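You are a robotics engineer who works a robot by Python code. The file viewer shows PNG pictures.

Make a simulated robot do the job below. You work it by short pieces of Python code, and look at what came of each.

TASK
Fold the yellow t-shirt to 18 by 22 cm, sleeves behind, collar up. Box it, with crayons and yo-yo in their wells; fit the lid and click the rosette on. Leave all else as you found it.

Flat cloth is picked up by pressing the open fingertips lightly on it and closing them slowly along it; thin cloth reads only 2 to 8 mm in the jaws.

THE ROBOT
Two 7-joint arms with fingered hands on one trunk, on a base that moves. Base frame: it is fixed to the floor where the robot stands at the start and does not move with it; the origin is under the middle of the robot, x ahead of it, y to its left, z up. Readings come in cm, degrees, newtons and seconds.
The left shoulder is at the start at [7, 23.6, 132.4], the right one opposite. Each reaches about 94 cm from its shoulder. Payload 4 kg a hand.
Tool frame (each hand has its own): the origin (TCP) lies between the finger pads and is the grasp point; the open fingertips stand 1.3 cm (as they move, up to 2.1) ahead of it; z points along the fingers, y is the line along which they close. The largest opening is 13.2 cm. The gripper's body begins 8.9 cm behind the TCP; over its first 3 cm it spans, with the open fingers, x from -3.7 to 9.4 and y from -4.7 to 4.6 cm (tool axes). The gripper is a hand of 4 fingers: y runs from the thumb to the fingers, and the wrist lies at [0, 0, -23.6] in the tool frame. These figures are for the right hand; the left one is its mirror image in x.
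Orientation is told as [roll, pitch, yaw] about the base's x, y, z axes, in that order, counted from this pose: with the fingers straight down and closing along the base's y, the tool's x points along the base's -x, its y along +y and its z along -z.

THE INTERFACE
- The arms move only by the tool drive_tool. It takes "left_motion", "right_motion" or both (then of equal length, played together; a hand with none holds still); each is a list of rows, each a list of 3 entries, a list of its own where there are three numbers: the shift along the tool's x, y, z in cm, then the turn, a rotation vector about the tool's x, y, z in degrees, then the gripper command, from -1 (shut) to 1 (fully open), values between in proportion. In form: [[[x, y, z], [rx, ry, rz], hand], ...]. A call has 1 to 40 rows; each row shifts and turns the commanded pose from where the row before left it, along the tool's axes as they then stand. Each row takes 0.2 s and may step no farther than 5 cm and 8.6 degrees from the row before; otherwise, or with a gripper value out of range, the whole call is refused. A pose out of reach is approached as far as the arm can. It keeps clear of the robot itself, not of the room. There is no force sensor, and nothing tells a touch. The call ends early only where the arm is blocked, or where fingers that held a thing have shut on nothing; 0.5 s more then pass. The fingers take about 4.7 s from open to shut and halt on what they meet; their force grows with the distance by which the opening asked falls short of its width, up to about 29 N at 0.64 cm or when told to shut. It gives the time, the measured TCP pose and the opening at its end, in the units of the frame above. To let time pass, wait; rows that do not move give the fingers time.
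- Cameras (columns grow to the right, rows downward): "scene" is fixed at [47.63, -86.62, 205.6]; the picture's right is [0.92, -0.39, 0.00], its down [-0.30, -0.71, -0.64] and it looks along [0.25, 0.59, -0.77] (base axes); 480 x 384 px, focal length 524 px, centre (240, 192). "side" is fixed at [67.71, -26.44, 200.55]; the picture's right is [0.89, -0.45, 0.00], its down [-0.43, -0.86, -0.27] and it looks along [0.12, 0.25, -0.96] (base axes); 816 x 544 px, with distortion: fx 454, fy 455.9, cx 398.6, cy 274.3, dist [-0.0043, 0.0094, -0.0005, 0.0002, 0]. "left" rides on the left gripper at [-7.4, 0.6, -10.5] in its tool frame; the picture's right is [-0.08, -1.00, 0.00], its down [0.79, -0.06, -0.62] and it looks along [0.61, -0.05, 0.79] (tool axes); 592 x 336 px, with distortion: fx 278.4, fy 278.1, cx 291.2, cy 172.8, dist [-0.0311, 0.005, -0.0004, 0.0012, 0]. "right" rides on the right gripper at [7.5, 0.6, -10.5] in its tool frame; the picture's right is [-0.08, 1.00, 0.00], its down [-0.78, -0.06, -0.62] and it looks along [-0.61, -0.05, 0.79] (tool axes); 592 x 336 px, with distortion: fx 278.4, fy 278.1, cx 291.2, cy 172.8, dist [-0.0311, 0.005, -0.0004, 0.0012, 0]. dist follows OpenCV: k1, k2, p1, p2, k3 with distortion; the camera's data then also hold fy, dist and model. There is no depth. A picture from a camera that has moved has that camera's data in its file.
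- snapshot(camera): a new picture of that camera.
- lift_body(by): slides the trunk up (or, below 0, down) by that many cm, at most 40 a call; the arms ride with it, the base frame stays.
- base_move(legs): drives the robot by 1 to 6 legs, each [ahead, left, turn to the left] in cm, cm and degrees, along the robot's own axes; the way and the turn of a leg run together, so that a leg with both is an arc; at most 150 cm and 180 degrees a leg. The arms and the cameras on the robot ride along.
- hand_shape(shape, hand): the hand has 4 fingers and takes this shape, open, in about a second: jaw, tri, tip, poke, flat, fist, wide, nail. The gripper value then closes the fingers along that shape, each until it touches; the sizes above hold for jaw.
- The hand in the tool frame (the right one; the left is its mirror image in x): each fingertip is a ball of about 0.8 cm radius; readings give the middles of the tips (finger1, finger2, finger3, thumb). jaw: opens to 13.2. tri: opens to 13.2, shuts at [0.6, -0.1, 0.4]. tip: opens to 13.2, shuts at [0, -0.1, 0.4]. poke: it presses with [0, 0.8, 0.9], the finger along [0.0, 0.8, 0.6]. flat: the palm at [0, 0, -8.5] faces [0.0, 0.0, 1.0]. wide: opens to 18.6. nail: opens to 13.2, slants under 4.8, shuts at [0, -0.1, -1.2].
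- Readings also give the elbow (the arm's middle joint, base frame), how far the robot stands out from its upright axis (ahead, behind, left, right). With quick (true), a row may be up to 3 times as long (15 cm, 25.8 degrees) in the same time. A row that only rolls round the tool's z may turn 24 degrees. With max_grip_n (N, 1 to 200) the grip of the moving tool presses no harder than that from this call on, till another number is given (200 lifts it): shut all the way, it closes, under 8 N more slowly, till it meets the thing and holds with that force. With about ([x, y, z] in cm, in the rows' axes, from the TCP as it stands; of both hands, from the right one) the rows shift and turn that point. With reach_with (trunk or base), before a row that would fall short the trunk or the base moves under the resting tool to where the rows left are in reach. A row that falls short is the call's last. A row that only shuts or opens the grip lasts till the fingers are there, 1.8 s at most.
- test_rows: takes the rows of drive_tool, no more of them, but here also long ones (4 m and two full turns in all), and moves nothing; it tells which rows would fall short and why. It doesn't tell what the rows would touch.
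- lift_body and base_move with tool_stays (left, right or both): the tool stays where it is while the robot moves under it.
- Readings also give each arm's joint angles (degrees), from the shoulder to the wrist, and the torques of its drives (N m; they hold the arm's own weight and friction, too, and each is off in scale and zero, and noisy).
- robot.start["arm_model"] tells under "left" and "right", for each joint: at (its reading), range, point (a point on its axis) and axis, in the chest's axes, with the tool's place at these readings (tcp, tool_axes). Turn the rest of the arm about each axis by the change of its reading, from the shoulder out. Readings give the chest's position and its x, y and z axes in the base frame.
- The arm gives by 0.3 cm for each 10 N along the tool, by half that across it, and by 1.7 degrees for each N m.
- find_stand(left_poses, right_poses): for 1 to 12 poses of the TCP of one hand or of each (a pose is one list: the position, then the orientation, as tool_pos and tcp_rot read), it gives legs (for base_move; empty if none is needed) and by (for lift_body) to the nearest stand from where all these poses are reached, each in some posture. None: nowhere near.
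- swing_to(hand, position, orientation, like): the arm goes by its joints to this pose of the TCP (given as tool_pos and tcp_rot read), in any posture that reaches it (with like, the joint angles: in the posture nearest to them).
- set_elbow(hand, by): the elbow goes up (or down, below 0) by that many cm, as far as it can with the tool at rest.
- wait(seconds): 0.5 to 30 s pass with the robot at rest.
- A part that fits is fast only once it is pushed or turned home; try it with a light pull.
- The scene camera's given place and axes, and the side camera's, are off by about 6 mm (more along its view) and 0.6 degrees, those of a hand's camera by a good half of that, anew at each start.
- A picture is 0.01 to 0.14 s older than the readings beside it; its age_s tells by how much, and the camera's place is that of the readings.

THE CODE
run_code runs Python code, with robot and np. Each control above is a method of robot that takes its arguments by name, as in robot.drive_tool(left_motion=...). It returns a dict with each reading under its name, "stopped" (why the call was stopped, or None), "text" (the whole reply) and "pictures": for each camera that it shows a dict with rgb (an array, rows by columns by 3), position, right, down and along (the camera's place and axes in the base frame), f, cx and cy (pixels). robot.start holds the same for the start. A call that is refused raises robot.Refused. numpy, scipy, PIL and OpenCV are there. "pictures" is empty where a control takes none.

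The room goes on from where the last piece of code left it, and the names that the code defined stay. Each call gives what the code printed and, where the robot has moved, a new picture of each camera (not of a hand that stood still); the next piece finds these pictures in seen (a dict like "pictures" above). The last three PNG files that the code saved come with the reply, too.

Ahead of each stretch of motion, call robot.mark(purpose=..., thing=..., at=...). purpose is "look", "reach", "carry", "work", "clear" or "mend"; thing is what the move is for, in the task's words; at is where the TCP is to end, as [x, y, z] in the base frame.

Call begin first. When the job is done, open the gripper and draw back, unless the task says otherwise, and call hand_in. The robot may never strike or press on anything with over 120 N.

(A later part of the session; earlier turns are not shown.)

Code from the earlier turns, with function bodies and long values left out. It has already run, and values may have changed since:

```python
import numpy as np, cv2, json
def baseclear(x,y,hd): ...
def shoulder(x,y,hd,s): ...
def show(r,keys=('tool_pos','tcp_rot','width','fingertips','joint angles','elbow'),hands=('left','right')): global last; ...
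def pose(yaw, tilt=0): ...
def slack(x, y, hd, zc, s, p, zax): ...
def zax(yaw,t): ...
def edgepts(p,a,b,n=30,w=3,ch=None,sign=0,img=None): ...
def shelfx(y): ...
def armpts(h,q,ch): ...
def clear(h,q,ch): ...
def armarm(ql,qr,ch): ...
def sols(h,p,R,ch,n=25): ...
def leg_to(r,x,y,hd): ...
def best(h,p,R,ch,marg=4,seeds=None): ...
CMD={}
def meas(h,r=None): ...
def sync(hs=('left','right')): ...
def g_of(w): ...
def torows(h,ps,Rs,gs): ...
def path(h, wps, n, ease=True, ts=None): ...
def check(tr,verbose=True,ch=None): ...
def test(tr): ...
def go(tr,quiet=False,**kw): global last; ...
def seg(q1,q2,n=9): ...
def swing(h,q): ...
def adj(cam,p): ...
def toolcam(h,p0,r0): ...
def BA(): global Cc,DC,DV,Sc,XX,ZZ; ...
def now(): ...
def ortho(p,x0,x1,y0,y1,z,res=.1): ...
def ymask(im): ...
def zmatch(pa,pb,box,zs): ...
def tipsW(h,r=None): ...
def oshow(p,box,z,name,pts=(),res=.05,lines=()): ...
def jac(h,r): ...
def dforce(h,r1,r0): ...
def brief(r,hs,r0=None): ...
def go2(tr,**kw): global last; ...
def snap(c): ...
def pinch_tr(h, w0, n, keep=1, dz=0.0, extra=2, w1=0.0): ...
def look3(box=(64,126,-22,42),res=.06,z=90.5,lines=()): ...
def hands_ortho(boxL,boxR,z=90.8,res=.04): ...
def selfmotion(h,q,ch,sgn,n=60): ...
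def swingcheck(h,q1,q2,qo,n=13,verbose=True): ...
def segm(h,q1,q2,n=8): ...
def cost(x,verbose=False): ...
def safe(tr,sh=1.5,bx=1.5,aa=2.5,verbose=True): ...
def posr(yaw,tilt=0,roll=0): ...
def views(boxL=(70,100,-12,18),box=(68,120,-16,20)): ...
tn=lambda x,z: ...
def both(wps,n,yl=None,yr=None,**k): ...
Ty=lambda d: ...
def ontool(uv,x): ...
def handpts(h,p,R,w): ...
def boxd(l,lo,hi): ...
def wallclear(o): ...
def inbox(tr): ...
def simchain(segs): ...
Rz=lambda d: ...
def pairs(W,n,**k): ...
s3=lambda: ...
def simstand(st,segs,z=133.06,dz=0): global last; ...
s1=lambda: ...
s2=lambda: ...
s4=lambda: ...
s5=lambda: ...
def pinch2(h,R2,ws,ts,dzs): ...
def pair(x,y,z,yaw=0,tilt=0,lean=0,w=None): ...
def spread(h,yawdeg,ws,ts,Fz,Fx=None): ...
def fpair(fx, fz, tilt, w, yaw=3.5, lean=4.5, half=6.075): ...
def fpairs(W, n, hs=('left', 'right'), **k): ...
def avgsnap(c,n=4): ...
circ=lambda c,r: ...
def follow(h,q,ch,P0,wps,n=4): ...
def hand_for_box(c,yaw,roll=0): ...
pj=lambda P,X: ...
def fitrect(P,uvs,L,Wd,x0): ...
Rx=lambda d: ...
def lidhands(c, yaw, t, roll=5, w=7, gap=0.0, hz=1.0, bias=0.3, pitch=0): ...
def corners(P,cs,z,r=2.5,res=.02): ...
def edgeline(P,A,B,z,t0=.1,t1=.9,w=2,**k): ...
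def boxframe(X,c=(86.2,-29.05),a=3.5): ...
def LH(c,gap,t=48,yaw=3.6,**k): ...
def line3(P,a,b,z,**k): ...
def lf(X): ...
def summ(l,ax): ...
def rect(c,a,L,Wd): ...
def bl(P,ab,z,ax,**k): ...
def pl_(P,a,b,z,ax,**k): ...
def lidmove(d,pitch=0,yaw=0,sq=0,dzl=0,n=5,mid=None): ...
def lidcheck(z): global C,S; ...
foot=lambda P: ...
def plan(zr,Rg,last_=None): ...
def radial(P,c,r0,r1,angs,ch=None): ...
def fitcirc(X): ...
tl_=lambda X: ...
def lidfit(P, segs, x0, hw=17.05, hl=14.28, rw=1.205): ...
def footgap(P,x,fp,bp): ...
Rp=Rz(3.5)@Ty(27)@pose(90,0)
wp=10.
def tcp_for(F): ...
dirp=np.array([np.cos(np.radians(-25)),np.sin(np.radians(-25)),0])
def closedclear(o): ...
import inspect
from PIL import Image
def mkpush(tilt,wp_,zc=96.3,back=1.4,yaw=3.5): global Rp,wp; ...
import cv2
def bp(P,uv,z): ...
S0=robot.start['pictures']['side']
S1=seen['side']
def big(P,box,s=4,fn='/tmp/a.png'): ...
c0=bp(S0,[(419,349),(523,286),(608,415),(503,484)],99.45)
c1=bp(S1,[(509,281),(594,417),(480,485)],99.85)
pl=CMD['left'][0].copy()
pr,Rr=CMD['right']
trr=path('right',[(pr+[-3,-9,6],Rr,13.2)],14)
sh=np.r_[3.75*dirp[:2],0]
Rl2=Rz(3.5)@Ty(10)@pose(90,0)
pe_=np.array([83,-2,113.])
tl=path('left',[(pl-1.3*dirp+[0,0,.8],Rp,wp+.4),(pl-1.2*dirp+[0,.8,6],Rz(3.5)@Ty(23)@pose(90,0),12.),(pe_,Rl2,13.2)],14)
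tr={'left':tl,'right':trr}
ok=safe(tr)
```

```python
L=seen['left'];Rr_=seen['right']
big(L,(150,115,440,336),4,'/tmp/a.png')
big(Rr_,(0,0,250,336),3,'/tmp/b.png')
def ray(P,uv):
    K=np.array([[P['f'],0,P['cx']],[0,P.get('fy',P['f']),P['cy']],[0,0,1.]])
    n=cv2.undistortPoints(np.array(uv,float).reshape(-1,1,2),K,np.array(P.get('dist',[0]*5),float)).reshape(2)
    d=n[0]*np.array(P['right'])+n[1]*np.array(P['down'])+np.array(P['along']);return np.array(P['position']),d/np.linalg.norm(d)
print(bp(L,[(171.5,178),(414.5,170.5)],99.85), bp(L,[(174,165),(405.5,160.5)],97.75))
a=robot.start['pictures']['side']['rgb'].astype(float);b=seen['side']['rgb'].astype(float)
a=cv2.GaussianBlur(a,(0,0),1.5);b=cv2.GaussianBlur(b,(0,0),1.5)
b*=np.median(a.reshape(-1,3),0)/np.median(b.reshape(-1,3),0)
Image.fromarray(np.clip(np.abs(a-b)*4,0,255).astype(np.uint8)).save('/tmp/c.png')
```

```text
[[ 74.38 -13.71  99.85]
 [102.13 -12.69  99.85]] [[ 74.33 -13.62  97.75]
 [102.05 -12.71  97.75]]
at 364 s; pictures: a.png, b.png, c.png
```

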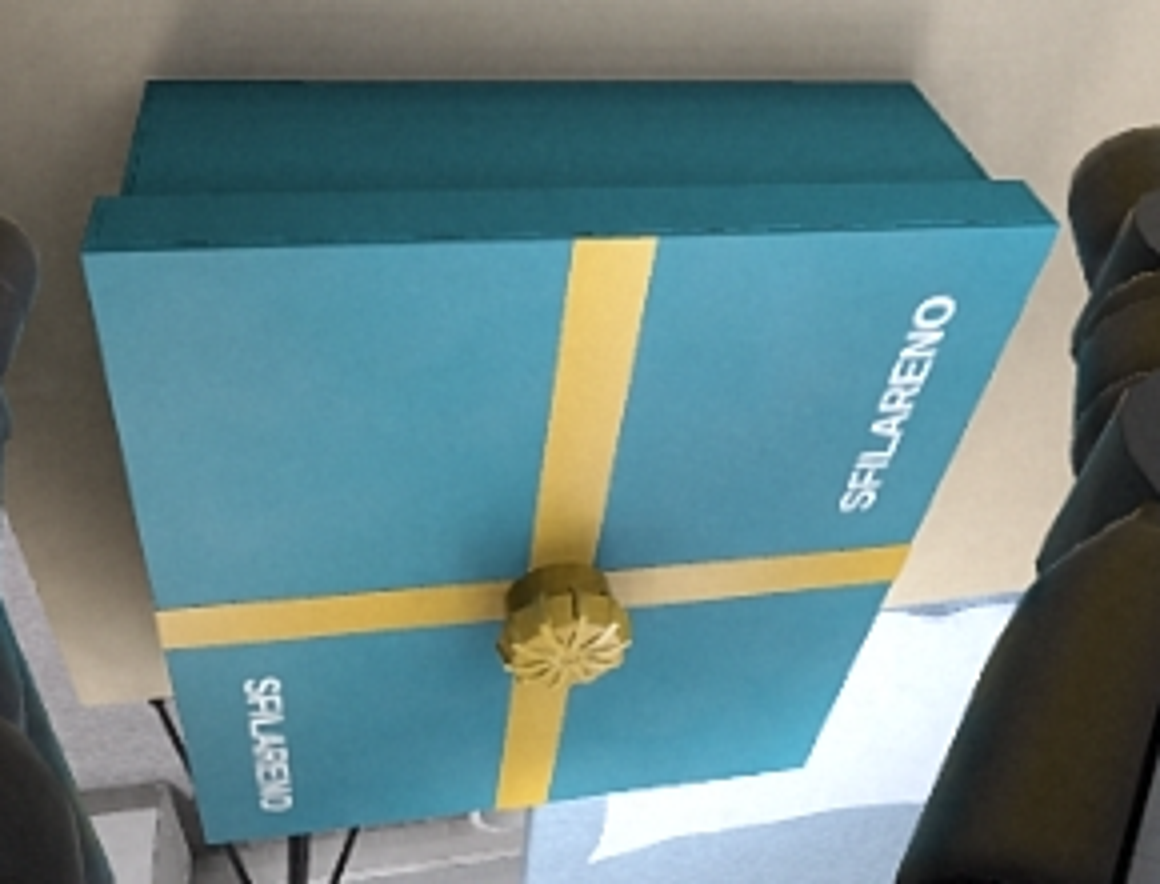

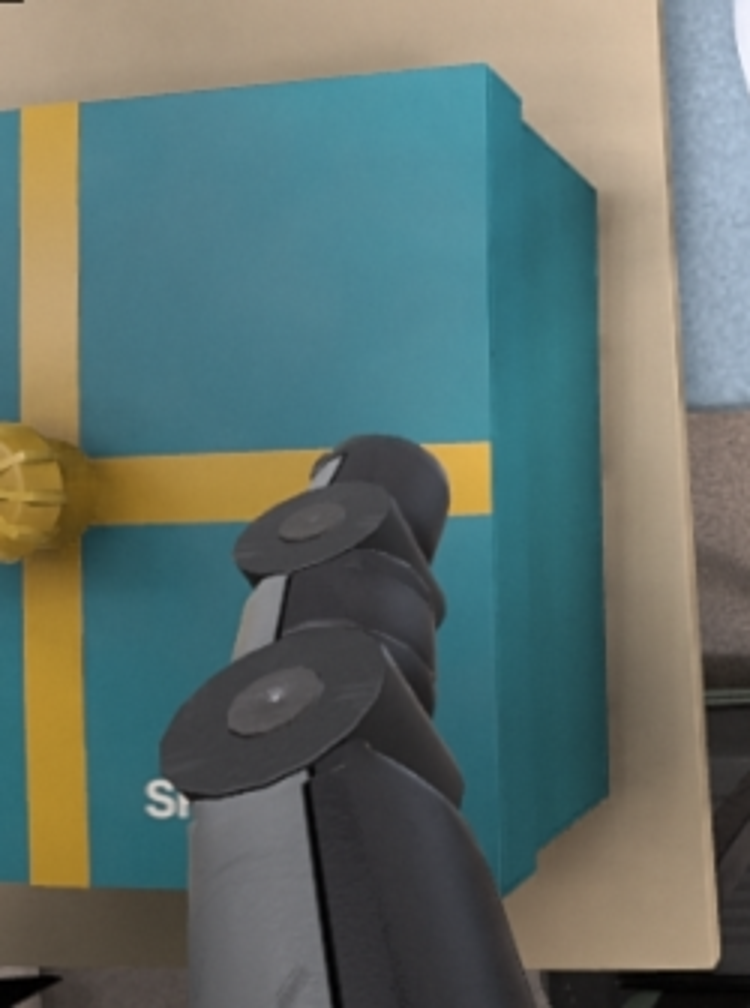

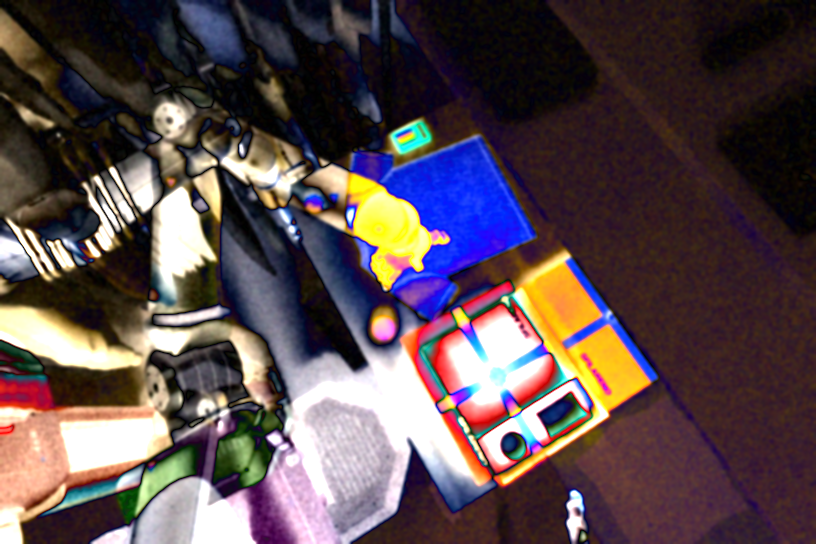

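```python
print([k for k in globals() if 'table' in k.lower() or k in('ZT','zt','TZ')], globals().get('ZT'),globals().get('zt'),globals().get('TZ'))
def ang(q): d=q[1]-q[0];return round(float(np.degrees(np.arctan2(d[1],d[0]))),2),round(float(np.linalg.norm(d)),2)
fl=lambda u,v:(150+u/4-.5,115+v/4-.5)
fr=lambda u,v:(u/3-.5,v/3-.5)
for z in (89.5,90,90.5,91,91.5):
    q=bp(L,[fl(147,81),fl(912,81)],z);q2=bp(Rr_,[fr(609,797),fr(597,188)],z);print(z,q[:,:2].ravel(),ang(q),q2[:,:2].ravel(),ang(q2))
q=bp(L,[fl(82,254),fl(1060,225)],99.85);print(q[:,:2].ravel(),ang(q))
q=bp(Rr_,[fr(501,897),fr(485,64)],99.85);print(q[:,:2].ravel(),ang(q))
```

```text
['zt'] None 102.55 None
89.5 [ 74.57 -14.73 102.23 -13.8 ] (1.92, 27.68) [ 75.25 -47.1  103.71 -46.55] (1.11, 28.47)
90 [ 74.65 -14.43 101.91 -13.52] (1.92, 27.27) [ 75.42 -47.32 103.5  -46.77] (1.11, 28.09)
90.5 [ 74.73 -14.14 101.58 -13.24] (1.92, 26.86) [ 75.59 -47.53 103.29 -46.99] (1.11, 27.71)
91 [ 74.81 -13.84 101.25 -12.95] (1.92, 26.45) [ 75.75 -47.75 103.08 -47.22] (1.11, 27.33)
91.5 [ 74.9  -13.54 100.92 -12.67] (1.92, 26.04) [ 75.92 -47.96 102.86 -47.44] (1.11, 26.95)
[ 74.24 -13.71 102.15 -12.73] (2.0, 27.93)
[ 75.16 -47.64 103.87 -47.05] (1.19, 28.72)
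at 364 s; pictures: none, as the robot has not moved
```

Request:
hand_in()

```text
Handed in.
```

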